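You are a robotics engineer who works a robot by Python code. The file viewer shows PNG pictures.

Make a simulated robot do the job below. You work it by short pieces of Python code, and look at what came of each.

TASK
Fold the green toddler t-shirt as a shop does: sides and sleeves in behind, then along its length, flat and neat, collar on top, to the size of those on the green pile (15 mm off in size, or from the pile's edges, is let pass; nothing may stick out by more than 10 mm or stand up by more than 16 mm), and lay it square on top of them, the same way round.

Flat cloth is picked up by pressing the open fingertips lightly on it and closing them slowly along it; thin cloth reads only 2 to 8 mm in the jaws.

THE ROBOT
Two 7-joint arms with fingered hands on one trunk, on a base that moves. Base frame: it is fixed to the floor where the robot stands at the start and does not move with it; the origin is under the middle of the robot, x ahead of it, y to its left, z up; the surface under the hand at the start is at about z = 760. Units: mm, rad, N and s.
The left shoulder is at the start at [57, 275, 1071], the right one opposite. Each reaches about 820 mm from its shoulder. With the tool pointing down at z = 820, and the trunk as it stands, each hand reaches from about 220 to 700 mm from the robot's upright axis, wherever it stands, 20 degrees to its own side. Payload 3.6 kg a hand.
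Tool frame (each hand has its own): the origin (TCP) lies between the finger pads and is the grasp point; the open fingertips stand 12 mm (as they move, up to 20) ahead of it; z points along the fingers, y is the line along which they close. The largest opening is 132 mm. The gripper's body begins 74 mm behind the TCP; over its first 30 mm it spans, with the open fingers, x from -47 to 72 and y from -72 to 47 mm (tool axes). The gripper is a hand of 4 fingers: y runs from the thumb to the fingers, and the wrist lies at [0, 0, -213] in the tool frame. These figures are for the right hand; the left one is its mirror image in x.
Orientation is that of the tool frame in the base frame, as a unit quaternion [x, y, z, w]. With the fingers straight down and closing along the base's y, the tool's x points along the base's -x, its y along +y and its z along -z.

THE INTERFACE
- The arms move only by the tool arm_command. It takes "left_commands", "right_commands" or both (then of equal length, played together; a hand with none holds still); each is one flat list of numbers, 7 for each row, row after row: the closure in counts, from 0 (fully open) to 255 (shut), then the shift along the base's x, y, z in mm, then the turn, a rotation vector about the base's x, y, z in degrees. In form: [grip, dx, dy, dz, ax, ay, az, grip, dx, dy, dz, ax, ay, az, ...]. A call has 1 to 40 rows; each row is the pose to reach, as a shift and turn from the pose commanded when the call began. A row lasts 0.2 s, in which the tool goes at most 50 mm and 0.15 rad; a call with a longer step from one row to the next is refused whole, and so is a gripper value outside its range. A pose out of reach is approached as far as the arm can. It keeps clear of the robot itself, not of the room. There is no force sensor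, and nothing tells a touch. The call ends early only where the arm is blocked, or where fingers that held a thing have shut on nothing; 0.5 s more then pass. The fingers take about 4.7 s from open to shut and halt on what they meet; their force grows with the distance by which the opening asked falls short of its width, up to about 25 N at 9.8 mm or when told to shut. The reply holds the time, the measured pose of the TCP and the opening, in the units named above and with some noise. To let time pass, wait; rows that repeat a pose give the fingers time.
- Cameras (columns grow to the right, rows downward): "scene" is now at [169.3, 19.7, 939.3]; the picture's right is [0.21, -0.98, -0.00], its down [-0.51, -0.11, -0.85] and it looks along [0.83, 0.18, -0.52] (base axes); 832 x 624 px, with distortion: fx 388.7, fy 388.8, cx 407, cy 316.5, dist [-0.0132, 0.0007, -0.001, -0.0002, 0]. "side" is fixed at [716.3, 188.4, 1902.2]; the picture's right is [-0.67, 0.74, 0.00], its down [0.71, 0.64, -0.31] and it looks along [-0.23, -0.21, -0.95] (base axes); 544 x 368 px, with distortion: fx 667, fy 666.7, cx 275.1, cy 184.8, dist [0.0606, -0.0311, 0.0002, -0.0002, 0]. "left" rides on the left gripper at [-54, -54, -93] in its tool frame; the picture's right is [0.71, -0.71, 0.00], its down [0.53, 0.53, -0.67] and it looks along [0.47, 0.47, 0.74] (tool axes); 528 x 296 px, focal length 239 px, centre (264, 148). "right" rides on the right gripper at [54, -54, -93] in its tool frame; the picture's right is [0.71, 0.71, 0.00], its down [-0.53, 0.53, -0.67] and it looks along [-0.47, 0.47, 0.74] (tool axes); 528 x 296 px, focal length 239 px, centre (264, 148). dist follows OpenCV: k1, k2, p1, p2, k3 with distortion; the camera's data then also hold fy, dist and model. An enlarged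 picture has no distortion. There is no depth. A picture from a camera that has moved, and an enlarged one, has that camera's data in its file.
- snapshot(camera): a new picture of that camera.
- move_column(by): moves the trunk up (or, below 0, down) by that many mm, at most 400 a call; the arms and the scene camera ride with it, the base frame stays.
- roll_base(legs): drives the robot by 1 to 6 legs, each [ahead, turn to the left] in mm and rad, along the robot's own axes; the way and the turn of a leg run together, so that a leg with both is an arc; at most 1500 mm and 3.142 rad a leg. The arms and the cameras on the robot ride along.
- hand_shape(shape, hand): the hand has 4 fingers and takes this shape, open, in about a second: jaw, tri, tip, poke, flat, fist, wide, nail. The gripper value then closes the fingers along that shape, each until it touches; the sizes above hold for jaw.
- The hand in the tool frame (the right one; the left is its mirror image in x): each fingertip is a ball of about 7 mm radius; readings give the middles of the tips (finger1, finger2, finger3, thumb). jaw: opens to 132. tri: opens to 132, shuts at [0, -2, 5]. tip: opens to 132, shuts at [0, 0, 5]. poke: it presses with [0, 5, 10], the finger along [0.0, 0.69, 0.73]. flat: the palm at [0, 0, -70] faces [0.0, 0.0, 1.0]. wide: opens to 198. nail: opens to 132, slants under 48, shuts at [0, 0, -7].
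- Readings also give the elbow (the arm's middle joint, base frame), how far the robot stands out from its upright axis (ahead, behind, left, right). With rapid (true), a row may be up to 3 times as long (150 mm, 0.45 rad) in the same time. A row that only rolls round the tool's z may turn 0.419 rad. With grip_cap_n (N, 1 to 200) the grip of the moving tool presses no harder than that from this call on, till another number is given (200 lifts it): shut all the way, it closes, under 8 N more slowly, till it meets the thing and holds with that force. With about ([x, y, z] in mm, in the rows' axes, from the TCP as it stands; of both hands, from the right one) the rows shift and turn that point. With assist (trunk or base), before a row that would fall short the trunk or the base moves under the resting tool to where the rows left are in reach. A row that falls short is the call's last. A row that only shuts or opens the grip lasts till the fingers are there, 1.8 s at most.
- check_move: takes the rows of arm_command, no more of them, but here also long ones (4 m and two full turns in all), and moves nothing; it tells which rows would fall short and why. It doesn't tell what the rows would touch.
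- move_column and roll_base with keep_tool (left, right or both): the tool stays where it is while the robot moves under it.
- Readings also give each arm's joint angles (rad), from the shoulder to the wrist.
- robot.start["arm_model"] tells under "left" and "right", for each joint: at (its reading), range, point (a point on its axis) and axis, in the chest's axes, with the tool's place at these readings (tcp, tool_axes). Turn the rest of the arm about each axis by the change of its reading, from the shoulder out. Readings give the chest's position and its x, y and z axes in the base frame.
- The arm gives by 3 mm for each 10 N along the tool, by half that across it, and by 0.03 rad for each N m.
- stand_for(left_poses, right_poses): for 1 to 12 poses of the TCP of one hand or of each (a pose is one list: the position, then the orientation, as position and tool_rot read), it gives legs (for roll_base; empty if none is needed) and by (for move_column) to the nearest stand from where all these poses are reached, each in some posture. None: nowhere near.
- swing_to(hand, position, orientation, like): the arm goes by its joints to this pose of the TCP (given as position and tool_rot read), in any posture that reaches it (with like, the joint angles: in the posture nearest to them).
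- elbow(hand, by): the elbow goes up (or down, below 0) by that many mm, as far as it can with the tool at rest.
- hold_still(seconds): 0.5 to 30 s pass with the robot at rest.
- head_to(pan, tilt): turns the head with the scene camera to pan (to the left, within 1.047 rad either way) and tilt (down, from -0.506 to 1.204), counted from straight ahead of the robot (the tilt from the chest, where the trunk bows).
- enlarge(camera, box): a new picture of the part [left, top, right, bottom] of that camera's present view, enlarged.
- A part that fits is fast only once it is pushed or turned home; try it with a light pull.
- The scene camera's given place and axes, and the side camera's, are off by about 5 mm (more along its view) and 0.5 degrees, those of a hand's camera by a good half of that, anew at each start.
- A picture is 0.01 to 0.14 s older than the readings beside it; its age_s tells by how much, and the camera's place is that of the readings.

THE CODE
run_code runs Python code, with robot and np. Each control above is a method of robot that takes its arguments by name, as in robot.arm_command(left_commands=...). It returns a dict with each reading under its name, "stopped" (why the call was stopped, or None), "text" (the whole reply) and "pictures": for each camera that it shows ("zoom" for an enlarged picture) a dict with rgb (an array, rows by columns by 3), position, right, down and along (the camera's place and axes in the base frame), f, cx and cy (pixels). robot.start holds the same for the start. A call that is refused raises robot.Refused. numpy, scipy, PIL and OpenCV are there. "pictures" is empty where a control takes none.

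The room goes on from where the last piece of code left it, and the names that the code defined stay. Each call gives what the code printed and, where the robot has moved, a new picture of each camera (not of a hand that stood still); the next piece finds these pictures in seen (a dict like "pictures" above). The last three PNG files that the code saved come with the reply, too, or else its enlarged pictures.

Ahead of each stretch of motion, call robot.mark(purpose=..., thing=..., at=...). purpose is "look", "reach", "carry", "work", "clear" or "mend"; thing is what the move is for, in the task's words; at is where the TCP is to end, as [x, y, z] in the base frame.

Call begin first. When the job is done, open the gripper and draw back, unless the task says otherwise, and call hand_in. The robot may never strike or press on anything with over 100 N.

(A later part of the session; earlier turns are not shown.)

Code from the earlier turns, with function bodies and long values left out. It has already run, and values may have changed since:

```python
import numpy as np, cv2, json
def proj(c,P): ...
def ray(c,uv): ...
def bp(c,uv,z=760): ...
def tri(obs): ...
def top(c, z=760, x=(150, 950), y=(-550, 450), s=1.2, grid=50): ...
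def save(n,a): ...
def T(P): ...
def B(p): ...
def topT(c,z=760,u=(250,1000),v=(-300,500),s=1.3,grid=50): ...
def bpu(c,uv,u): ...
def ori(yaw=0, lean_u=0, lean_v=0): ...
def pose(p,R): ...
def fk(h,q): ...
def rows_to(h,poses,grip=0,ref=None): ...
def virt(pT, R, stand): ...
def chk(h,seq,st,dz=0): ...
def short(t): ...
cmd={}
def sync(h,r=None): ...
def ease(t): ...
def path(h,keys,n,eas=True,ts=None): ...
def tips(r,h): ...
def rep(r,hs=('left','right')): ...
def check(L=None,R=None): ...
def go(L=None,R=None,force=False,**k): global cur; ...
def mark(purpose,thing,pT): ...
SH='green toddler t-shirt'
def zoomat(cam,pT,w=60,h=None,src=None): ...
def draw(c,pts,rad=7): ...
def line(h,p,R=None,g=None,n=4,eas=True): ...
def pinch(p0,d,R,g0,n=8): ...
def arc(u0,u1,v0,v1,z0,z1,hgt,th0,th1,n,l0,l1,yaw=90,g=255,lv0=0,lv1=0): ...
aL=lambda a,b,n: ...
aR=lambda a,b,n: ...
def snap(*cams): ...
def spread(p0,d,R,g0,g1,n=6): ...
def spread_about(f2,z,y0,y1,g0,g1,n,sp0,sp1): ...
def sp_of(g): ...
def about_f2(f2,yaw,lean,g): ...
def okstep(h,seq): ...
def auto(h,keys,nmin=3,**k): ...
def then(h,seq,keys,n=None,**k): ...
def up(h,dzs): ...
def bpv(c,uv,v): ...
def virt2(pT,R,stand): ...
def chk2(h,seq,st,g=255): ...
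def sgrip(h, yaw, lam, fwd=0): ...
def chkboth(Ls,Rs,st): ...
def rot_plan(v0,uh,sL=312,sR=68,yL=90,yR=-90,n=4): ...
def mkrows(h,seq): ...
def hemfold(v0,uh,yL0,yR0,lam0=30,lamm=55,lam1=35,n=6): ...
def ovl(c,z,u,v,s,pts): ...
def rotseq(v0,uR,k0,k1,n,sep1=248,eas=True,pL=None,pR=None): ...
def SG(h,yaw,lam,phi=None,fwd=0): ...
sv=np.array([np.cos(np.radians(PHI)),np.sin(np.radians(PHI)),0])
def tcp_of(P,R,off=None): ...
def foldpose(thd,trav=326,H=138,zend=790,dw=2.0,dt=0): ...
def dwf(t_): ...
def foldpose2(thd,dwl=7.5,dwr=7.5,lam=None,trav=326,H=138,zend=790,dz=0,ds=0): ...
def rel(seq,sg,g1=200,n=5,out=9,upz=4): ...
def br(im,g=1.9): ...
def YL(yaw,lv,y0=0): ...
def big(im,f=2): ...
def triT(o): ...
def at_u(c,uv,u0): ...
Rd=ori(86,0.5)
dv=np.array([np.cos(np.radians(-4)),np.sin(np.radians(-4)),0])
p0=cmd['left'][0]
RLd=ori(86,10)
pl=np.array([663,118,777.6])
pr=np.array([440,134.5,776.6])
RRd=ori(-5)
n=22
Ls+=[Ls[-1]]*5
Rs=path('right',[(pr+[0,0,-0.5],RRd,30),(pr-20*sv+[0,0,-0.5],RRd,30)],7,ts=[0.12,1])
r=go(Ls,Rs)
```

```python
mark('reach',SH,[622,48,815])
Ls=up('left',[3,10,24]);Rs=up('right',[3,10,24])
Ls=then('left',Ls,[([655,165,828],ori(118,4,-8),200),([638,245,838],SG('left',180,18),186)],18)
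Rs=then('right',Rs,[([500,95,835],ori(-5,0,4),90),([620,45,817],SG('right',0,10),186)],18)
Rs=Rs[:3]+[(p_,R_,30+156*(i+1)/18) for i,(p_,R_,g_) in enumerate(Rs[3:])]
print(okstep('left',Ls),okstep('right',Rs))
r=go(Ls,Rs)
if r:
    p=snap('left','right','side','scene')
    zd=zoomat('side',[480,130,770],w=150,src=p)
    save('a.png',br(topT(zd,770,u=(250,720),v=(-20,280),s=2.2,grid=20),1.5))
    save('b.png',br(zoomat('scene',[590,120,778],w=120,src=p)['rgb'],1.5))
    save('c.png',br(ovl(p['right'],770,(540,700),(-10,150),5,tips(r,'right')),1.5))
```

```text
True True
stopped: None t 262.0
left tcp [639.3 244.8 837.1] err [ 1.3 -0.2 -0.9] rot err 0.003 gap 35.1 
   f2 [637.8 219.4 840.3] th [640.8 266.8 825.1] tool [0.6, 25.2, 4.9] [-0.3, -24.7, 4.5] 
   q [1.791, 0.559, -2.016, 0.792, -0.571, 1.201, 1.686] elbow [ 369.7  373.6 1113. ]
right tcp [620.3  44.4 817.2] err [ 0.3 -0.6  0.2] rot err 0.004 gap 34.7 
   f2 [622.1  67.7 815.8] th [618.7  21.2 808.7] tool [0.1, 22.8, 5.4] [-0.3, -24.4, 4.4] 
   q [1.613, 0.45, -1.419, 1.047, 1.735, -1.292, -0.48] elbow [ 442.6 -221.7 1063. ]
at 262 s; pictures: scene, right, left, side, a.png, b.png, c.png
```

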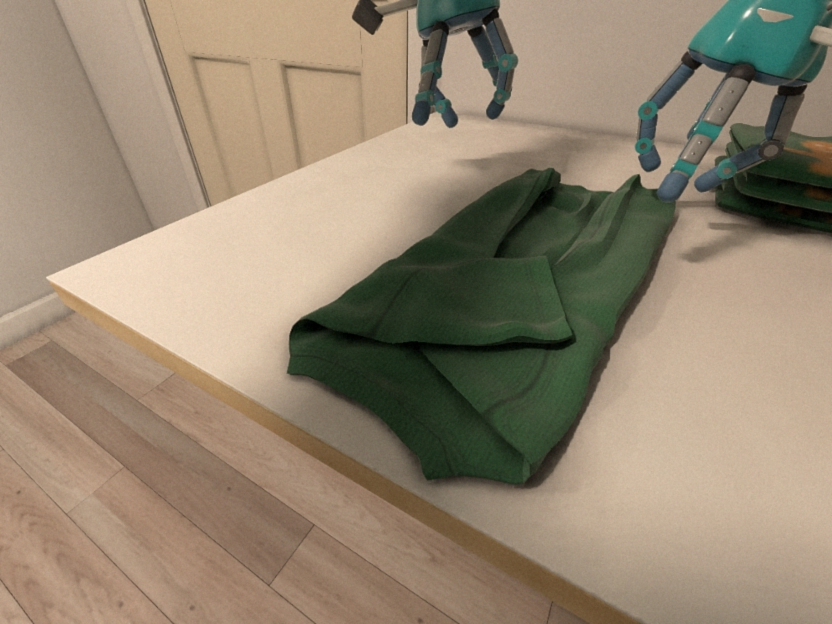

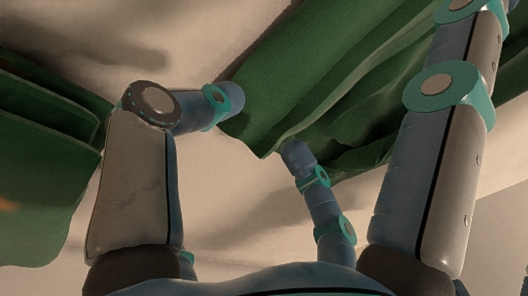

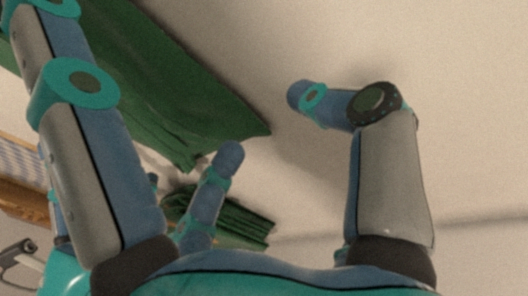

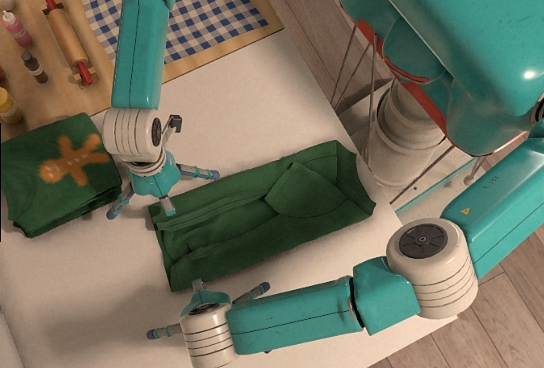

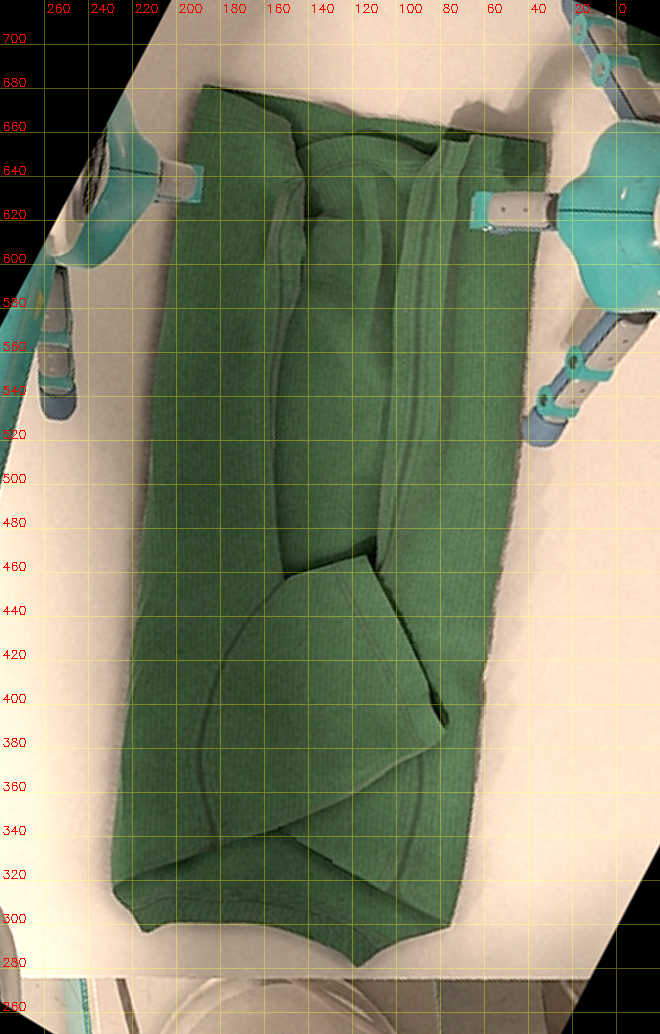

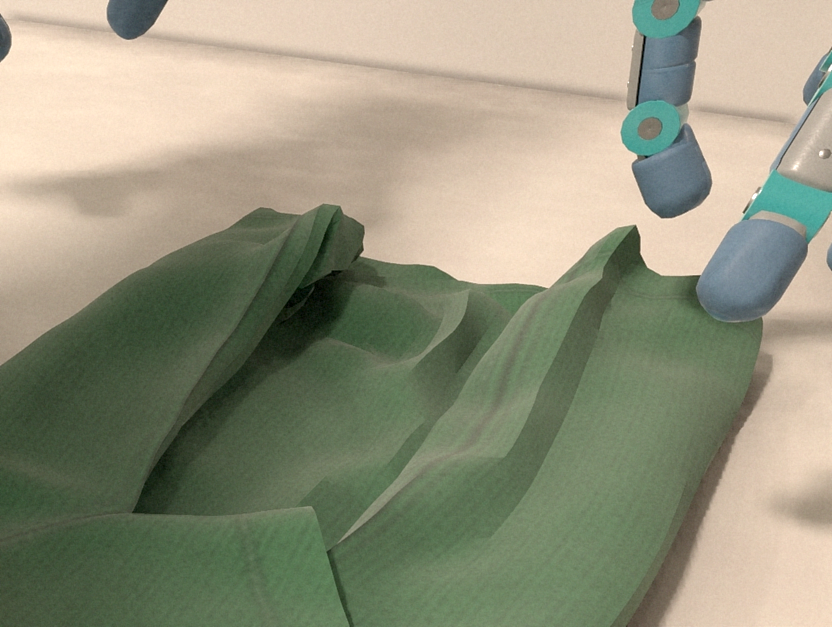

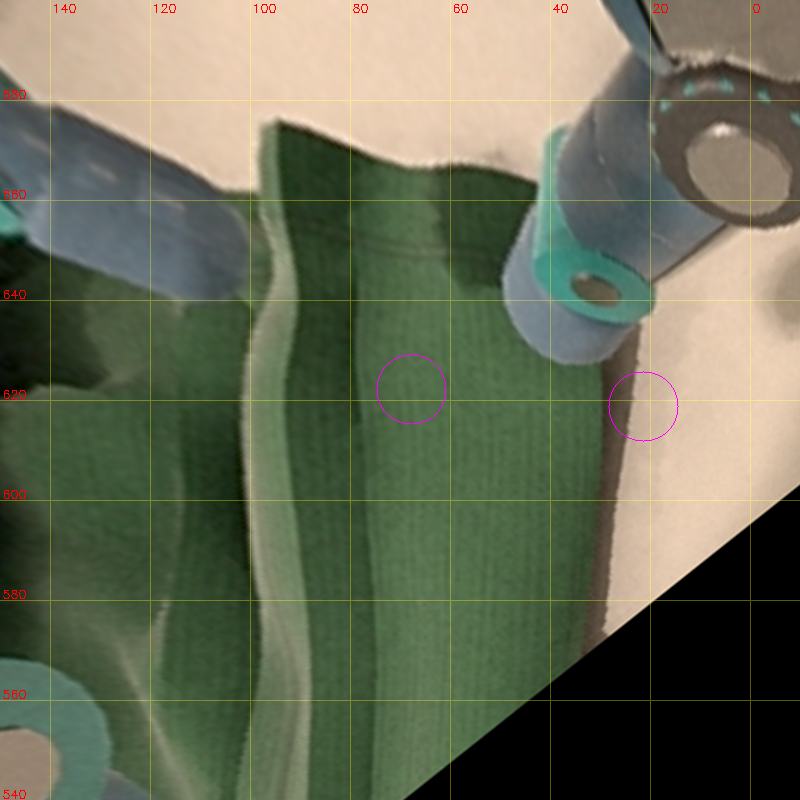

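```python
PHI=-6.0
tv=np.array([-np.sin(np.radians(PHI)),np.cos(np.radians(PHI)),0]);sv=np.array([np.cos(np.radians(PHI)),np.sin(np.radians(PHI)),0])
RR=SG('right',0,3.5)
pr=np.array([628.5,45,773.8])
mark('reach',SH,pr+15*tv)
Rs=path('right',[(pr+[0,-0.5,16],RR,186),(pr,RR,186)],7,ts=[0.55,1])
Rs+=[(pr+tv*min(15,15*i/6)+[0,0,-min(2.2,max(0,i-4)*0.75)],RR,min(255,186+69*i/7)) for i in range(1,10)]
r=go(None,Rs)
if r:
    print(tips(r,'right'))
    save('a.png',br(big(robot.enlarge(camera='right',box=[150,30,400,200])['pictures']['zoom']['rgb']),1.6))
    save('b.png',br(zoomat('scene',[610,90,778],w=110)['rgb'],1.5))
```

```text
stopped: None t 266.0
right tcp [630.5  59.8 773.7] err [ 0.5 -0.1  2.1] rot err 0.003 gap 10.9 
   f2 [630.9  63.8 773.8] th [629.6  52.2 769.7] tool [0.1, 4.0, 0.2] [0.1, -7.9, 3.5] 
   q [1.595, 0.232, -1.457, 0.724, 1.691, -1.34, -0.565] elbow [ 430.9 -160.1 1036. ]
[[552.3  68.4 771.4]
 [630.9  63.8 773.8]
 [705.9  52.  769.9]
 [629.6  52.2 769.7]]
at 266 s; pictures: scene, right, side, a.png, b.png
```

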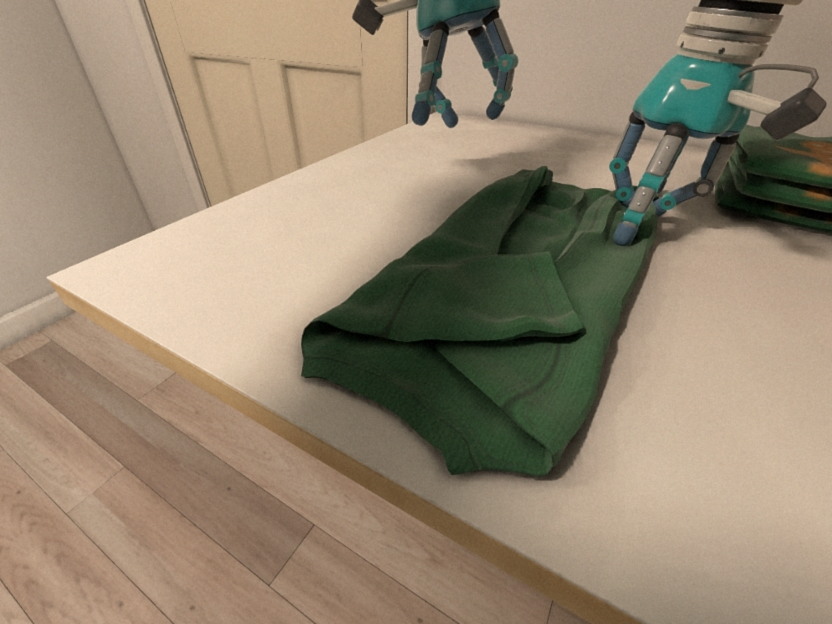

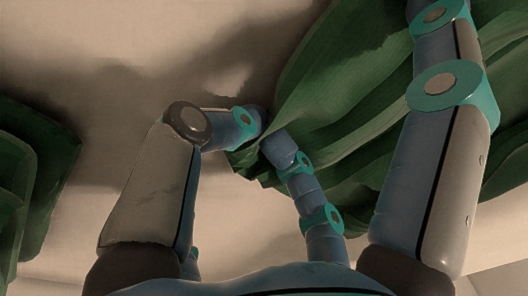

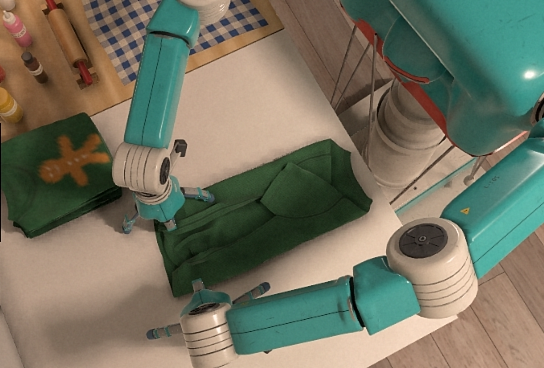

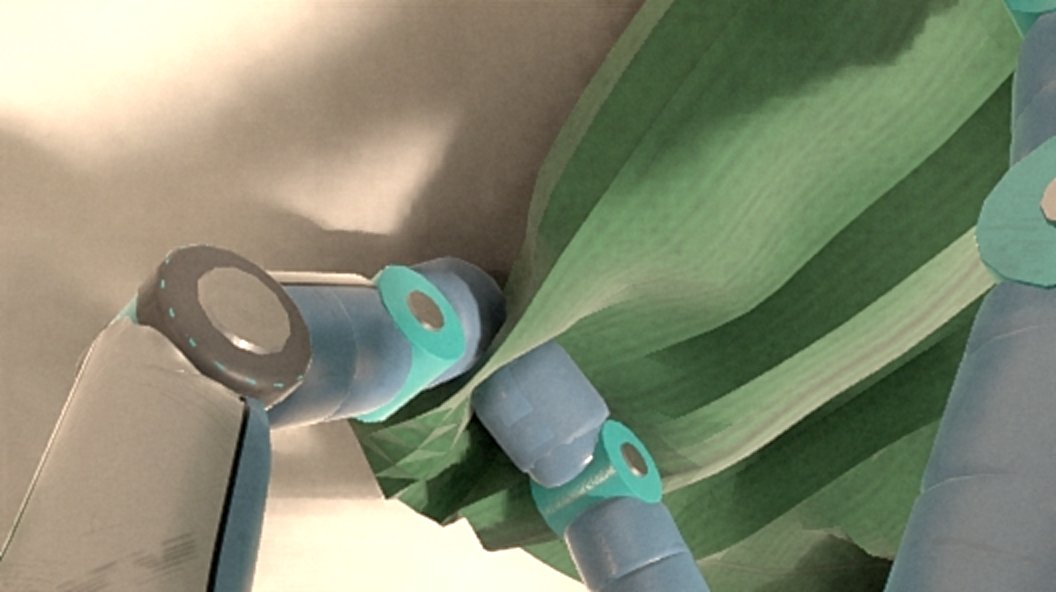

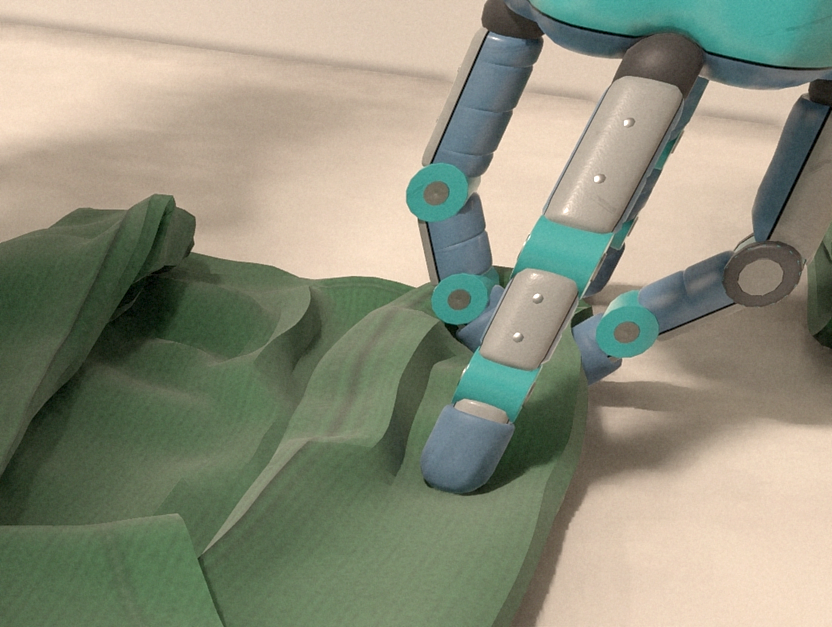

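```python
mark('reach',SH,[645,180,812])
p0=cmd['right'][0]
Rs=path('right',[(p0+[0,-1,9],SG('right',0,10),255),(p0+[0,-11,22],SG('right',0,38),255)],10,ts=[0.3,1])
Ls=path('left',[([646,186,815],SG('left',180,10),186)],10)
r=go(Ls,Rs)
if r:
    p=snap('left','right','side','scene')
    zd=zoomat('side',[620,120,780],w=70,src=p)
    save('a.png',br(big(zd['rgb']),1.5))
    save('b.png',br(zoomat('scene',[610,120,785],w=120,src=p)['rgb'],1.5))
    save('c.png',br(ovl(p['left'],770,(560,720),(90,250),5,tips(r,'left')),1.5))
```

```text
stopped: None t 269.0
left tcp [647.1 185.8 814.3] err [ 1.1 -0.2 -0.7] rot err 0.003 gap 35.1 
   f2 [645.  160.2 813.9] th [649.2 209.2 805.5] tool [0.6, 25.2, 4.9] [-0.3, -24.7, 4.5] 
   q [1.792, 0.325, -2.061, 0.621, -0.635, 1.23, 1.78] elbow [ 380.8  305.4 1092. ]
right tcp [630.2  49.1 793.5] err [ 0.1  0.2 -0.1] rot err 0.005 gap 10.5 
   f2 [630.4  52.4 795.8] th [629.7  45.1 785.9] tool [0.1, 4.0, 0.2] [0.1, -7.9, 3.5] 
   q [1.337, 0.628, -1.232, 1.239, 1.791, -0.897, -0.646] elbow [ 433.  -302.2 1000.1]
at 269 s; pictures: scene, right, left, side, a.png, b.png, c.png
```

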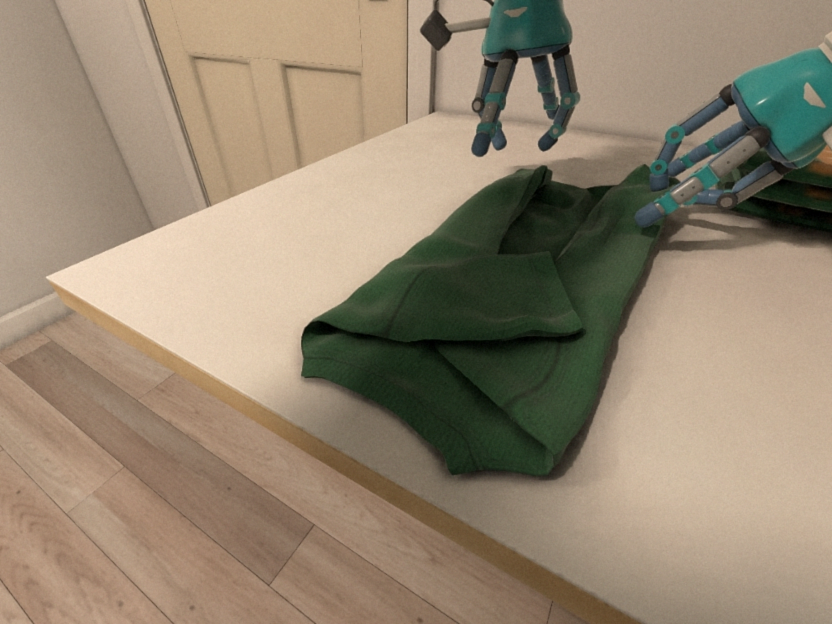

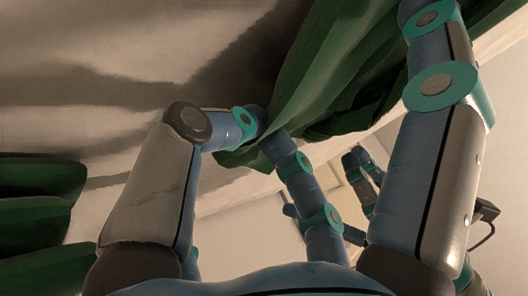

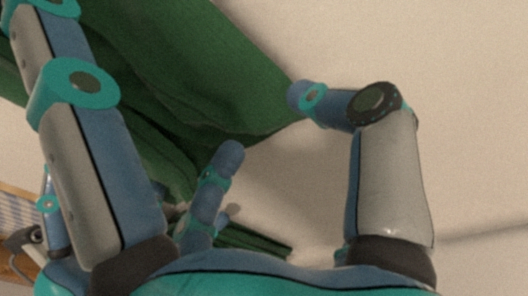

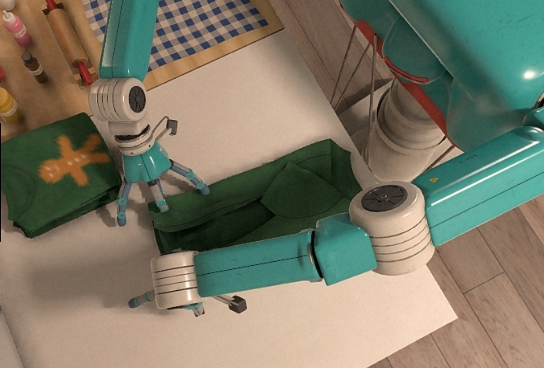

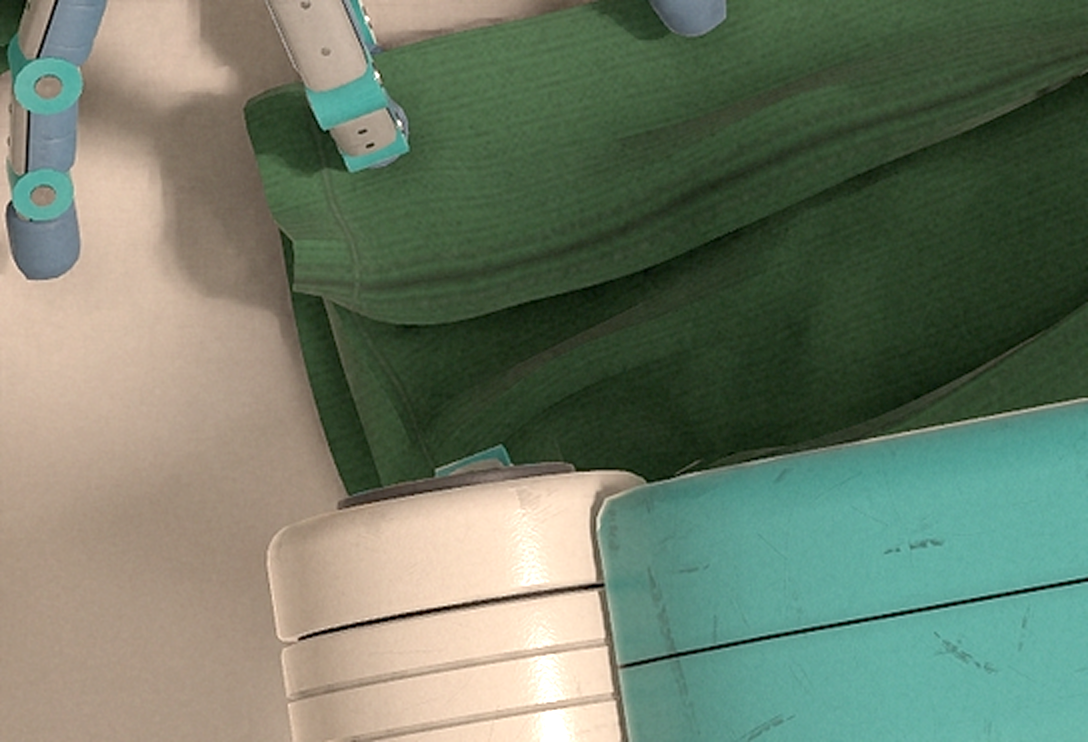

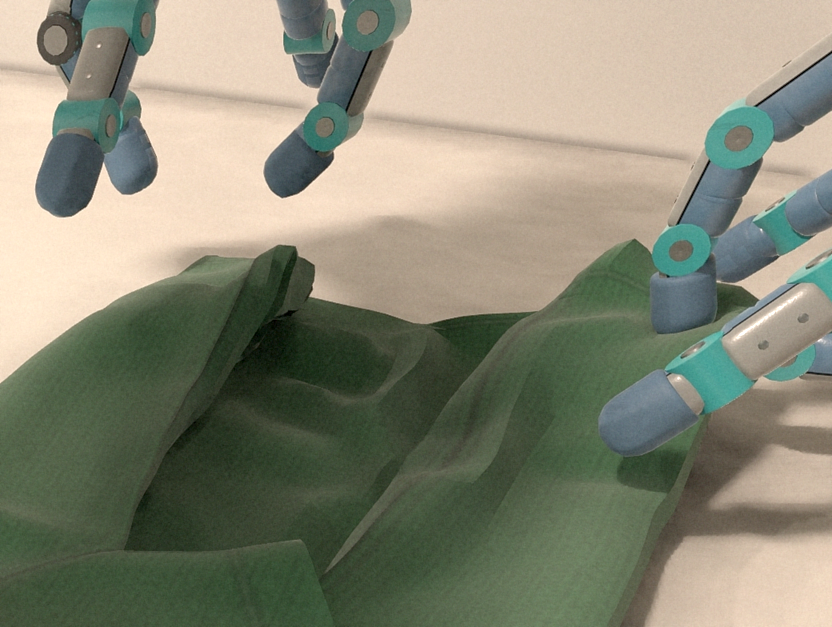

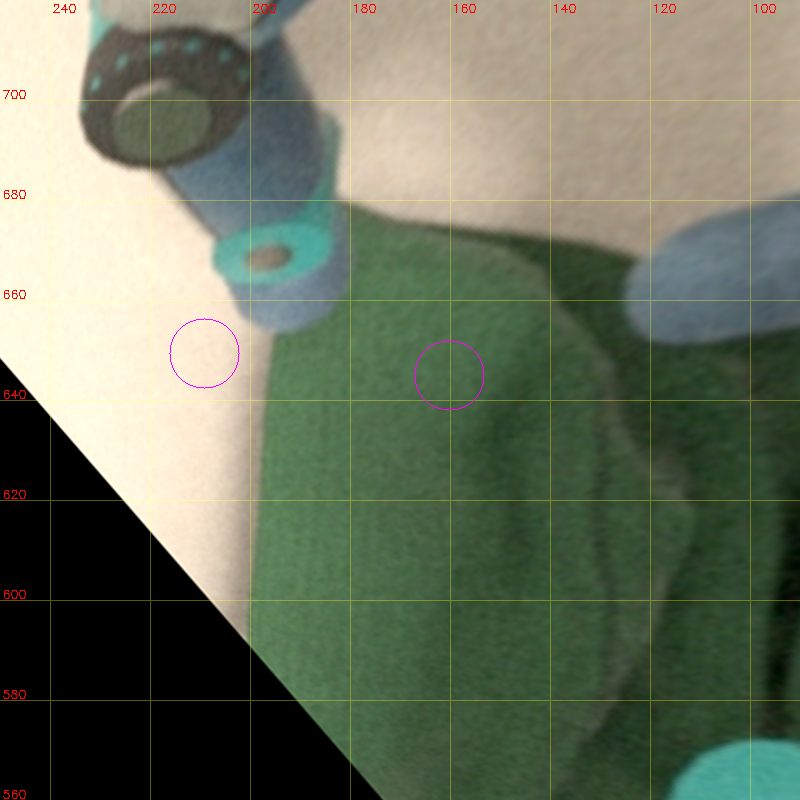

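```python
RL=SG('left',180,1.0)
pl=np.array([640,180.5,775.0])
mark('reach',SH,pl-15*tv)
Ls=path('left',[(pl+[1,1,16],RL,186),(pl,RL,186)],7,ts=[0.55,1])
Ls+=[(pl-tv*min(14,14*i/7)+[0,0,-min(2.4,max(0,i-4)*0.8)],RL,min(255,186+69*i/8)) for i in range(1,11)]
r=go(Ls,None)
if r:
    print(tips(r,'left'))
    save('a.png',br(big(robot.enlarge(camera='left',box=[150,30,400,200])['pictures']['zoom']['rgb']),1.6))
    save('b.png',br(zoomat('scene',[610,130,778],w=110)['rgb'],1.5))
```

```text
stopped: None t 272.7
left tcp [639.6 166.9 773.2] err [1.1 0.3 0.6] rot err 0.006 gap 9.8 
   f2 [639.5 162.  771.3] th [640.3 173.3 770.5] tool [0.4, 4.9, 2.0] [0.0, -6.5, 2.6] 
   q [1.766, 0.182, -2.145, 0.562, -0.719, 1.211, 1.887] elbow [ 379.1  267.4 1068.2]
[[562.4 175.3 772. ]
 [639.5 162.  771.3]
 [721.5 158.2 770.6]
 [640.3 173.3 770.5]]
at 273 s; pictures: scene, left, side, a.png, b.png
```

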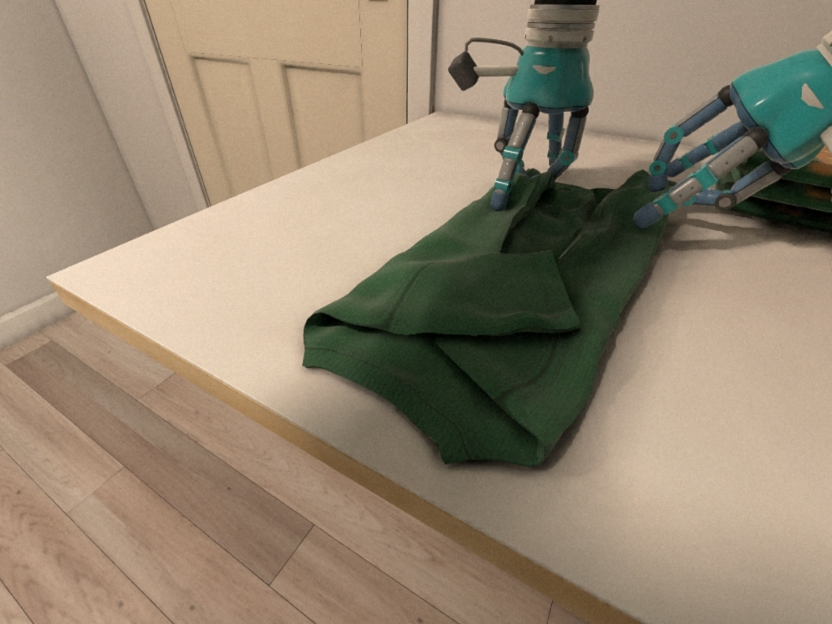

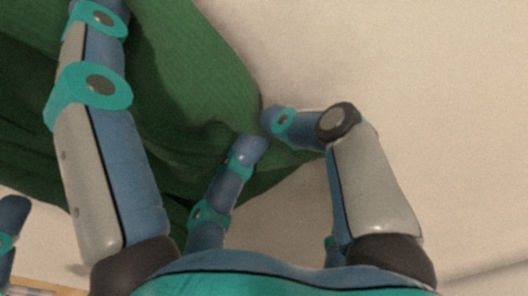

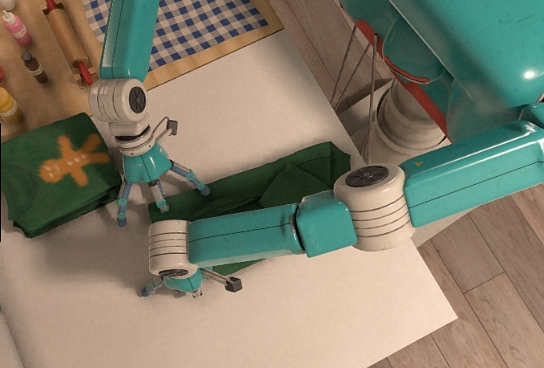

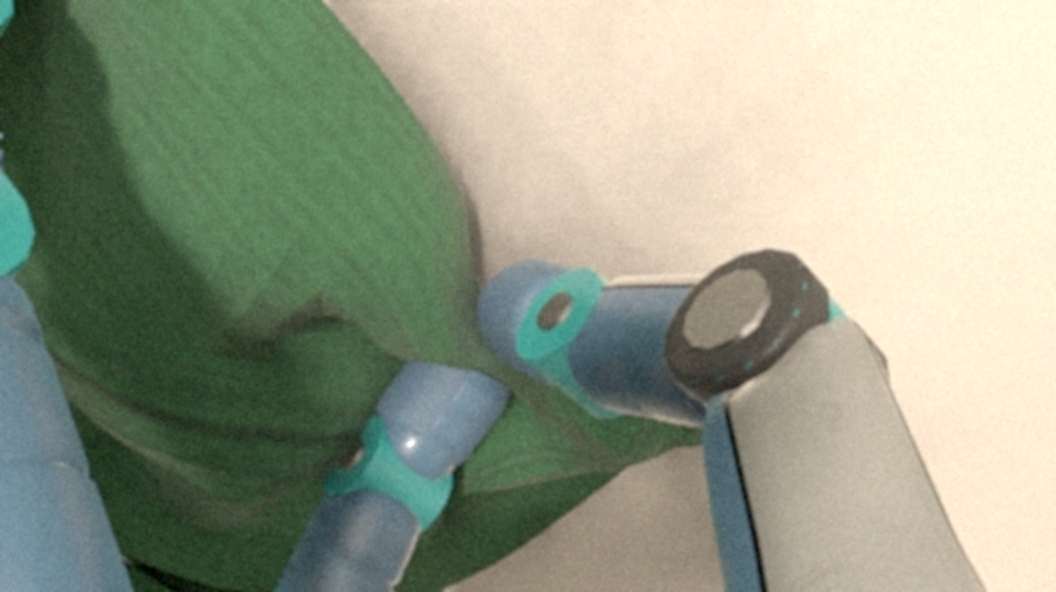

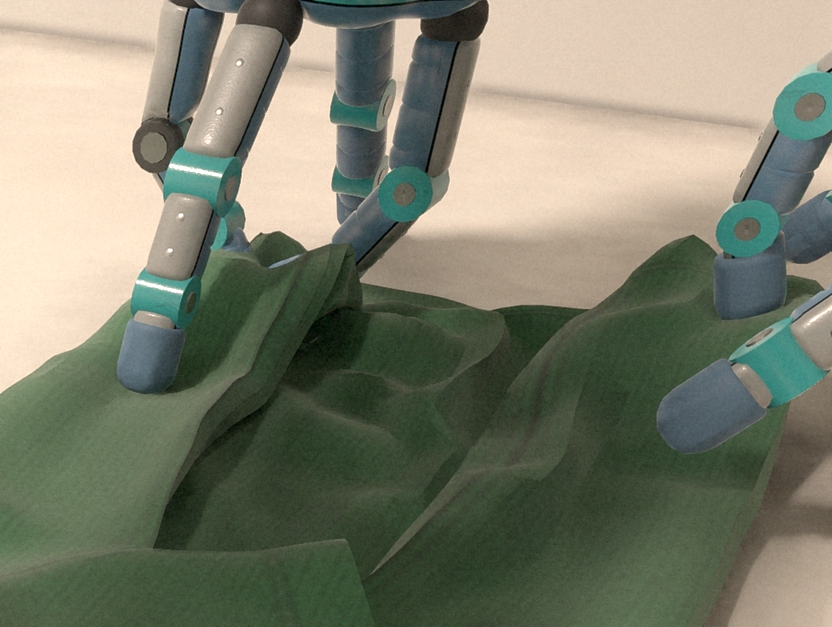

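```python
mark('mend',SH,[626,56,802])
pL=cmd['left'][0]
Ls=path('left',[(pL+[0,1,9],SG('left',180,8),255),(pL+[0,12,23],SG('left',180,40),255)],10,ts=[0.3,1])
Rs=path('right',[([630,48,782],SG('right',0,14),255)],5)
Rs+=spread(Rs[-1][0],[0,-2,5],Rs[-1][1],255,215,3)
Rs=then('right',Rs,[([627,52,808],SG('right',0,4),173)],5)
Ls+=[Ls[-1]]*(len(Rs)-len(Ls))
print(okstep('left',Ls),okstep('right',Rs))
r=go(Ls,Rs)
if r:
    p=snap('left','right','side','scene')
    save('b.png',br(zoomat('scene',[610,120,785],w=120,src=p)['rgb'],1.5))
    save('c.png',br(ovl(p['right'],770,(540,700),(-10,150),5,tips(r,'right')),1.5))
    zd=zoomat('side',[600,120,780],w=90,src=p)
    save('a.png',br(topT(zd,772,u=(480,720),v=(-10,250),s=3.4,grid=20),1.5))
```

```text
True True
stopped: None t 275.9
left tcp [639.7 179.  794.7] err [ 1.2  0.4 -0.9] rot err 0.005 gap 9.8 
   f2 [639.6 174.  796.3] th [640.1 182.3 788.5] tool [0.4, 4.9, 2.0] [0.0, -6.5, 2.6] 
   q [1.552, 0.431, -1.763, 0.529, -0.419, 1.262, 1.475] elbow [ 375.9  354.6 1031.9]
right tcp [627.1  52.8 807.2] err [ 0.1  0.8 -0.8] rot err 0.006 gap 42.5 
   f2 [630.7  80.9 804.3] th [623.8  25.6 800.6] tool [-0.7, 28.0, 4.9] [0.6, -27.8, 4.6] 
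   q [1.642, 0.321, -1.456, 0.857, 1.721, -1.365, -0.51] elbow [ 437.1 -180.1 1059.1]
at 276 s; pictures: scene, right, left, side, b.png, c.png, a.png
```

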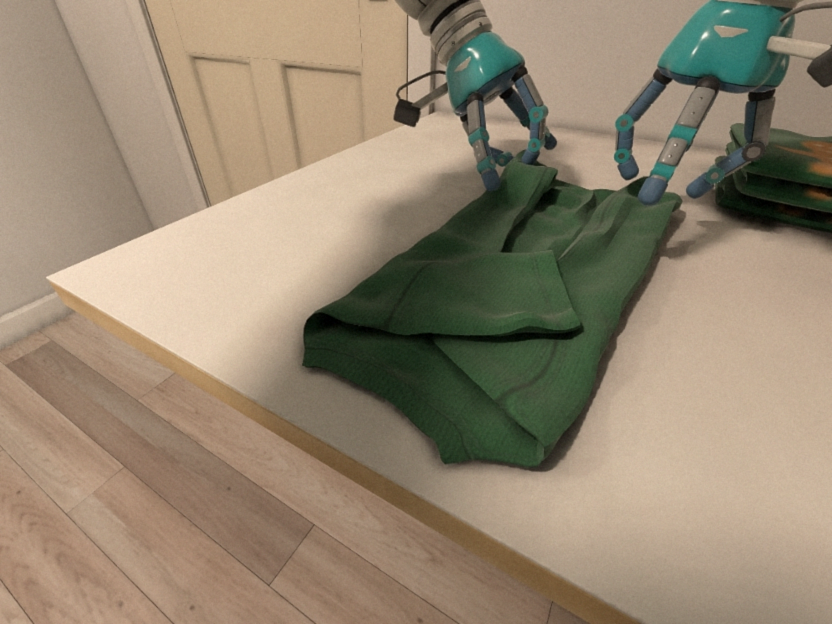

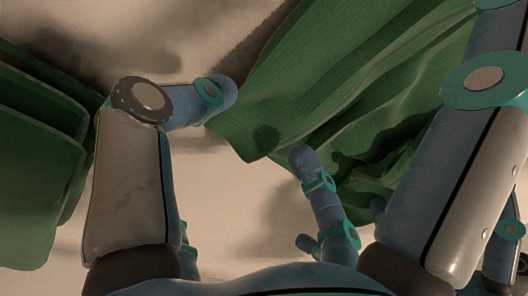

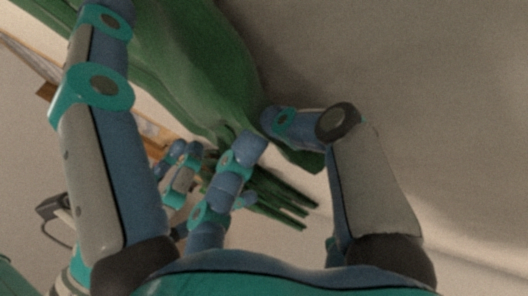

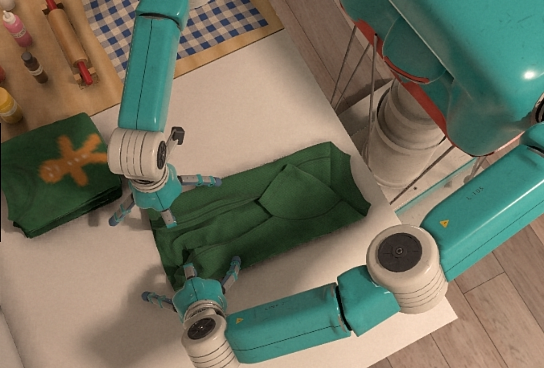

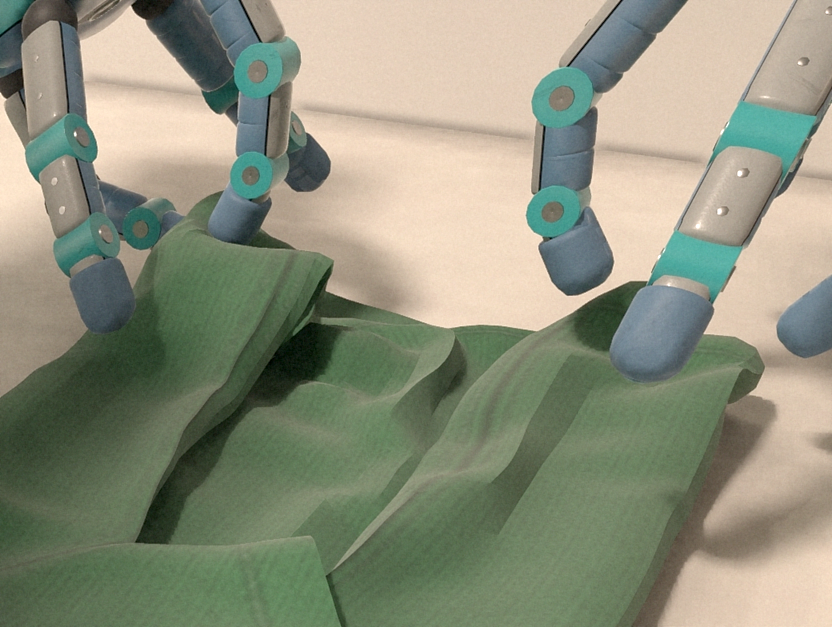

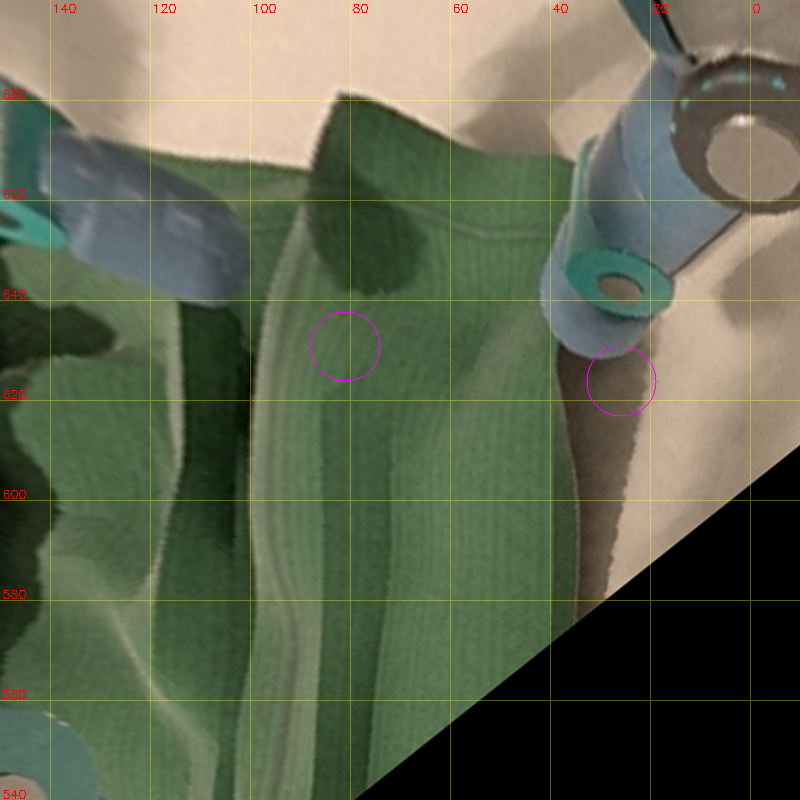

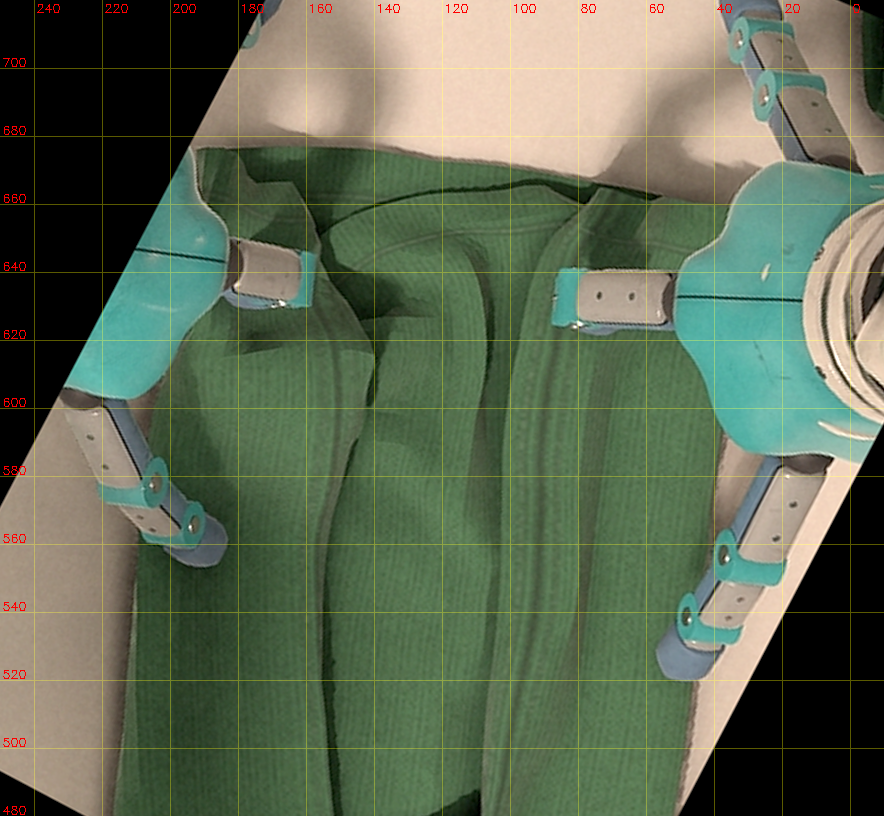

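```python
RR=SG('right',0,1.0)
pr=np.array([628,52.5,774.6])
mark('mend',SH,pr+15*tv)
Rs=path('right',[(pr+[0,0,14],RR,173),(pr,RR,173)],6,ts=[0.5,1])
Rs+=[(pr+tv*min(15,15*i/13),RR,min(255,173+82*i/14)) for i in range(1,17)]
r=go(None,Rs)
if r:
    print(tips(r,'right'))
    save('a.png',br(big(robot.enlarge(camera='right',box=[150,30,400,200])['pictures']['zoom']['rgb']),1.6))
    save('b.png',br(zoomat('scene',[610,100,778],w=110)['rgb'],1.5))
```

```text
stopped: None t 280.7
right tcp [629.8  67.7 774.8] err [0.2 0.3 0.2] rot err 0.007 gap 9.8 
   f2 [630.8  73.7 773.3] th [628.7  60.6 771.9] tool [-0.4, 6.0, 1.6] [0.3, -7.2, 2.7] 
   q [1.614, 0.148, -1.464, 0.593, 1.695, -1.388, -0.607] elbow [ 421.9 -133.5 1035. ]
[[552.5  75.1 771.7]
 [630.8  73.7 773.3]
 [705.4  60.  769.7]
 [628.7  60.6 771.9]]
at 281 s; pictures: scene, right, side, a.png, b.png
```

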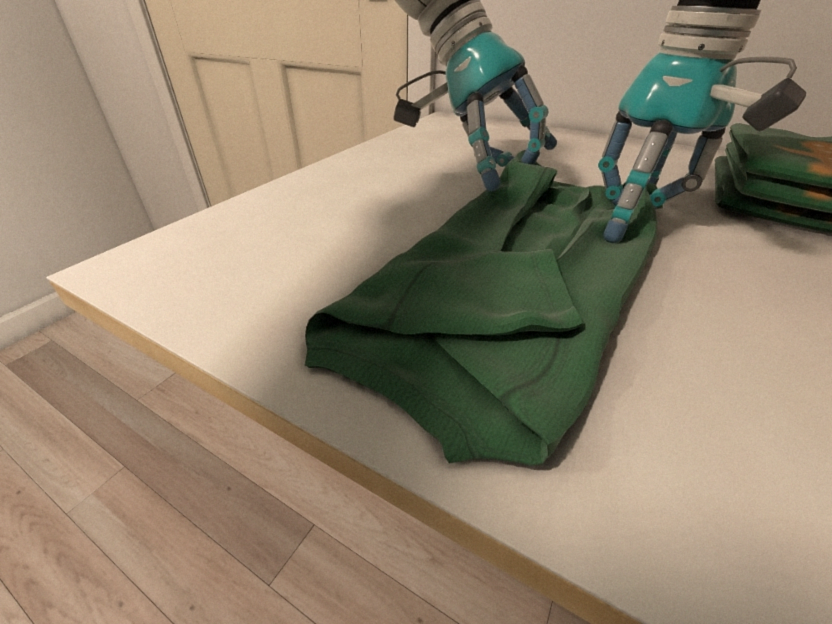

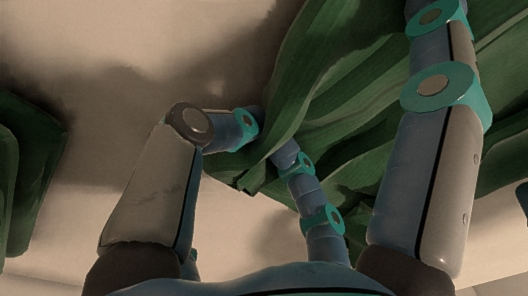

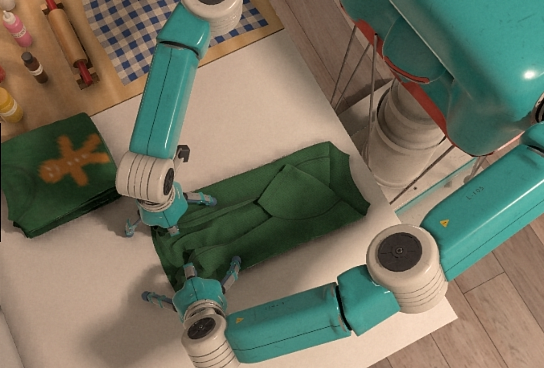

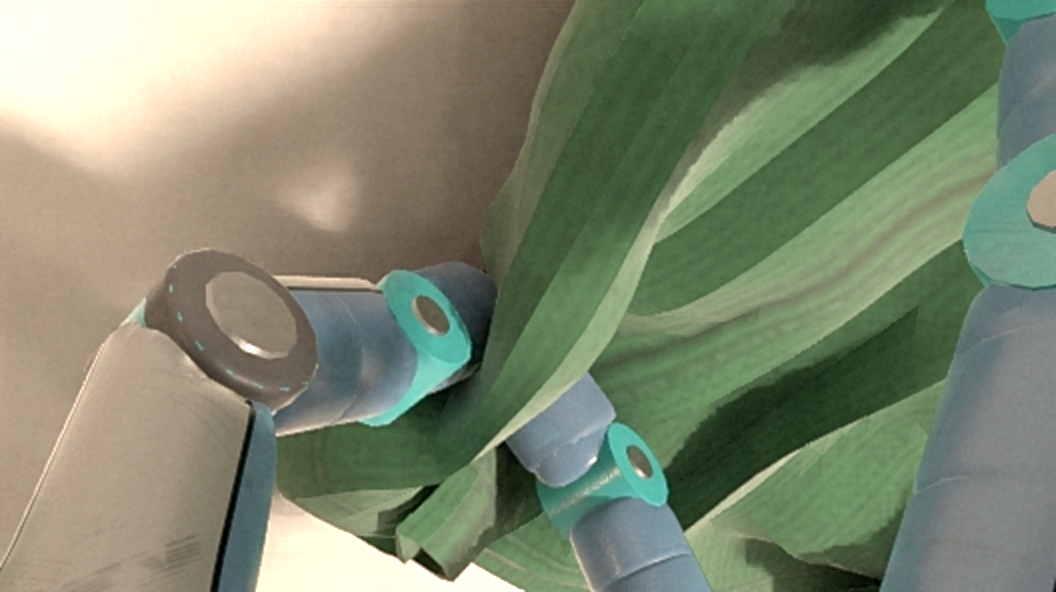

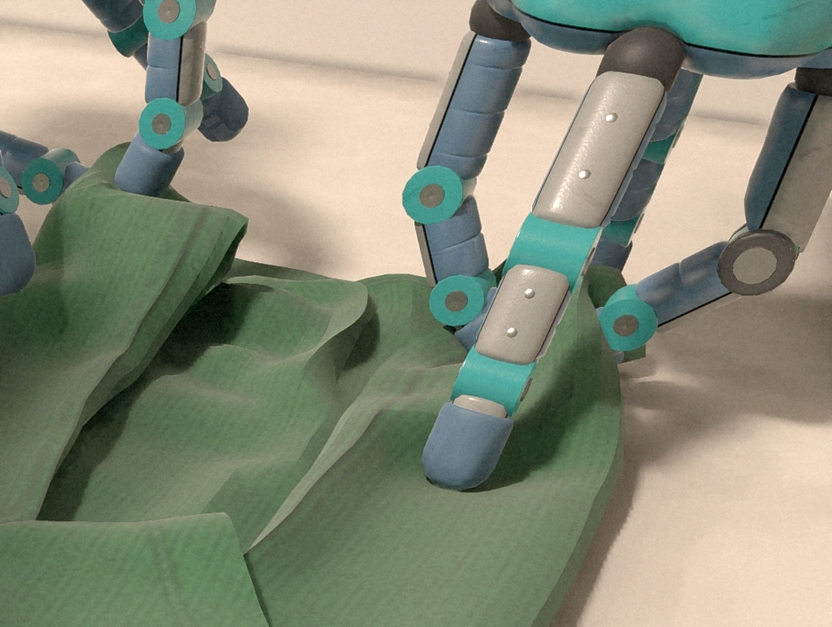

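```python
p0=cmd['right'][0]
mark('work',SH,p0+[0,-22,32])
Rs=path('right',[(p0+[0,-1,10],SG('right',0,8),255),(p0+[-3,-24,32],SG('right',0,40),255)],10,ts=[0.3,1])
Ls=path('left',[(cmd['left'][0]+[-2,6,11],SG('left',180,40),255)],10)
r=go(Ls,Rs)
if r:
    p=snap('left','right','side','scene')
    zd=zoomat('side',[625,115,790],w=65,src=p)
    save('a.png',br(big(zd['rgb']),1.6))
    save('b.png',br(zoomat('scene',[620,115,790],w=110,src=p)['rgb'],1.5))
    save('c.png',br(big(robot.enlarge(camera='right',box=[170,30,420,200])['pictures']['zoom']['rgb']),1.7))
```

```text
stopped: None t 283.3
left tcp [638.4 184.7 806.1] err [ 1.9  0.1 -0.5] rot err 0.005 gap 9.8 
   f2 [638.3 179.6 807.7] th [638.7 188.  799.9] tool [0.4, 4.9, 2.0] [0.0, -6.5, 2.6] 
   q [1.571, 0.471, -1.763, 0.585, -0.421, 1.255, 1.491] elbow [ 375.1  364.8 1042.1]
right tcp [626.9  44.1 806.8] err [0.4 0.7 0.2] rot err 0.004 gap 9.8 
   f2 [627.7  51.  809.6] th [626.3  40.4 800.1] tool [-0.1, 7.1, 2.3] [0.3, -7.2, 2.7] 
   q [1.325, 0.672, -1.211, 1.299, 1.799, -0.878, -0.637] elbow [ 430.5 -315.8 1003.1]
at 283 s; pictures: scene, right, left, side, a.png, b.png, c.png
```

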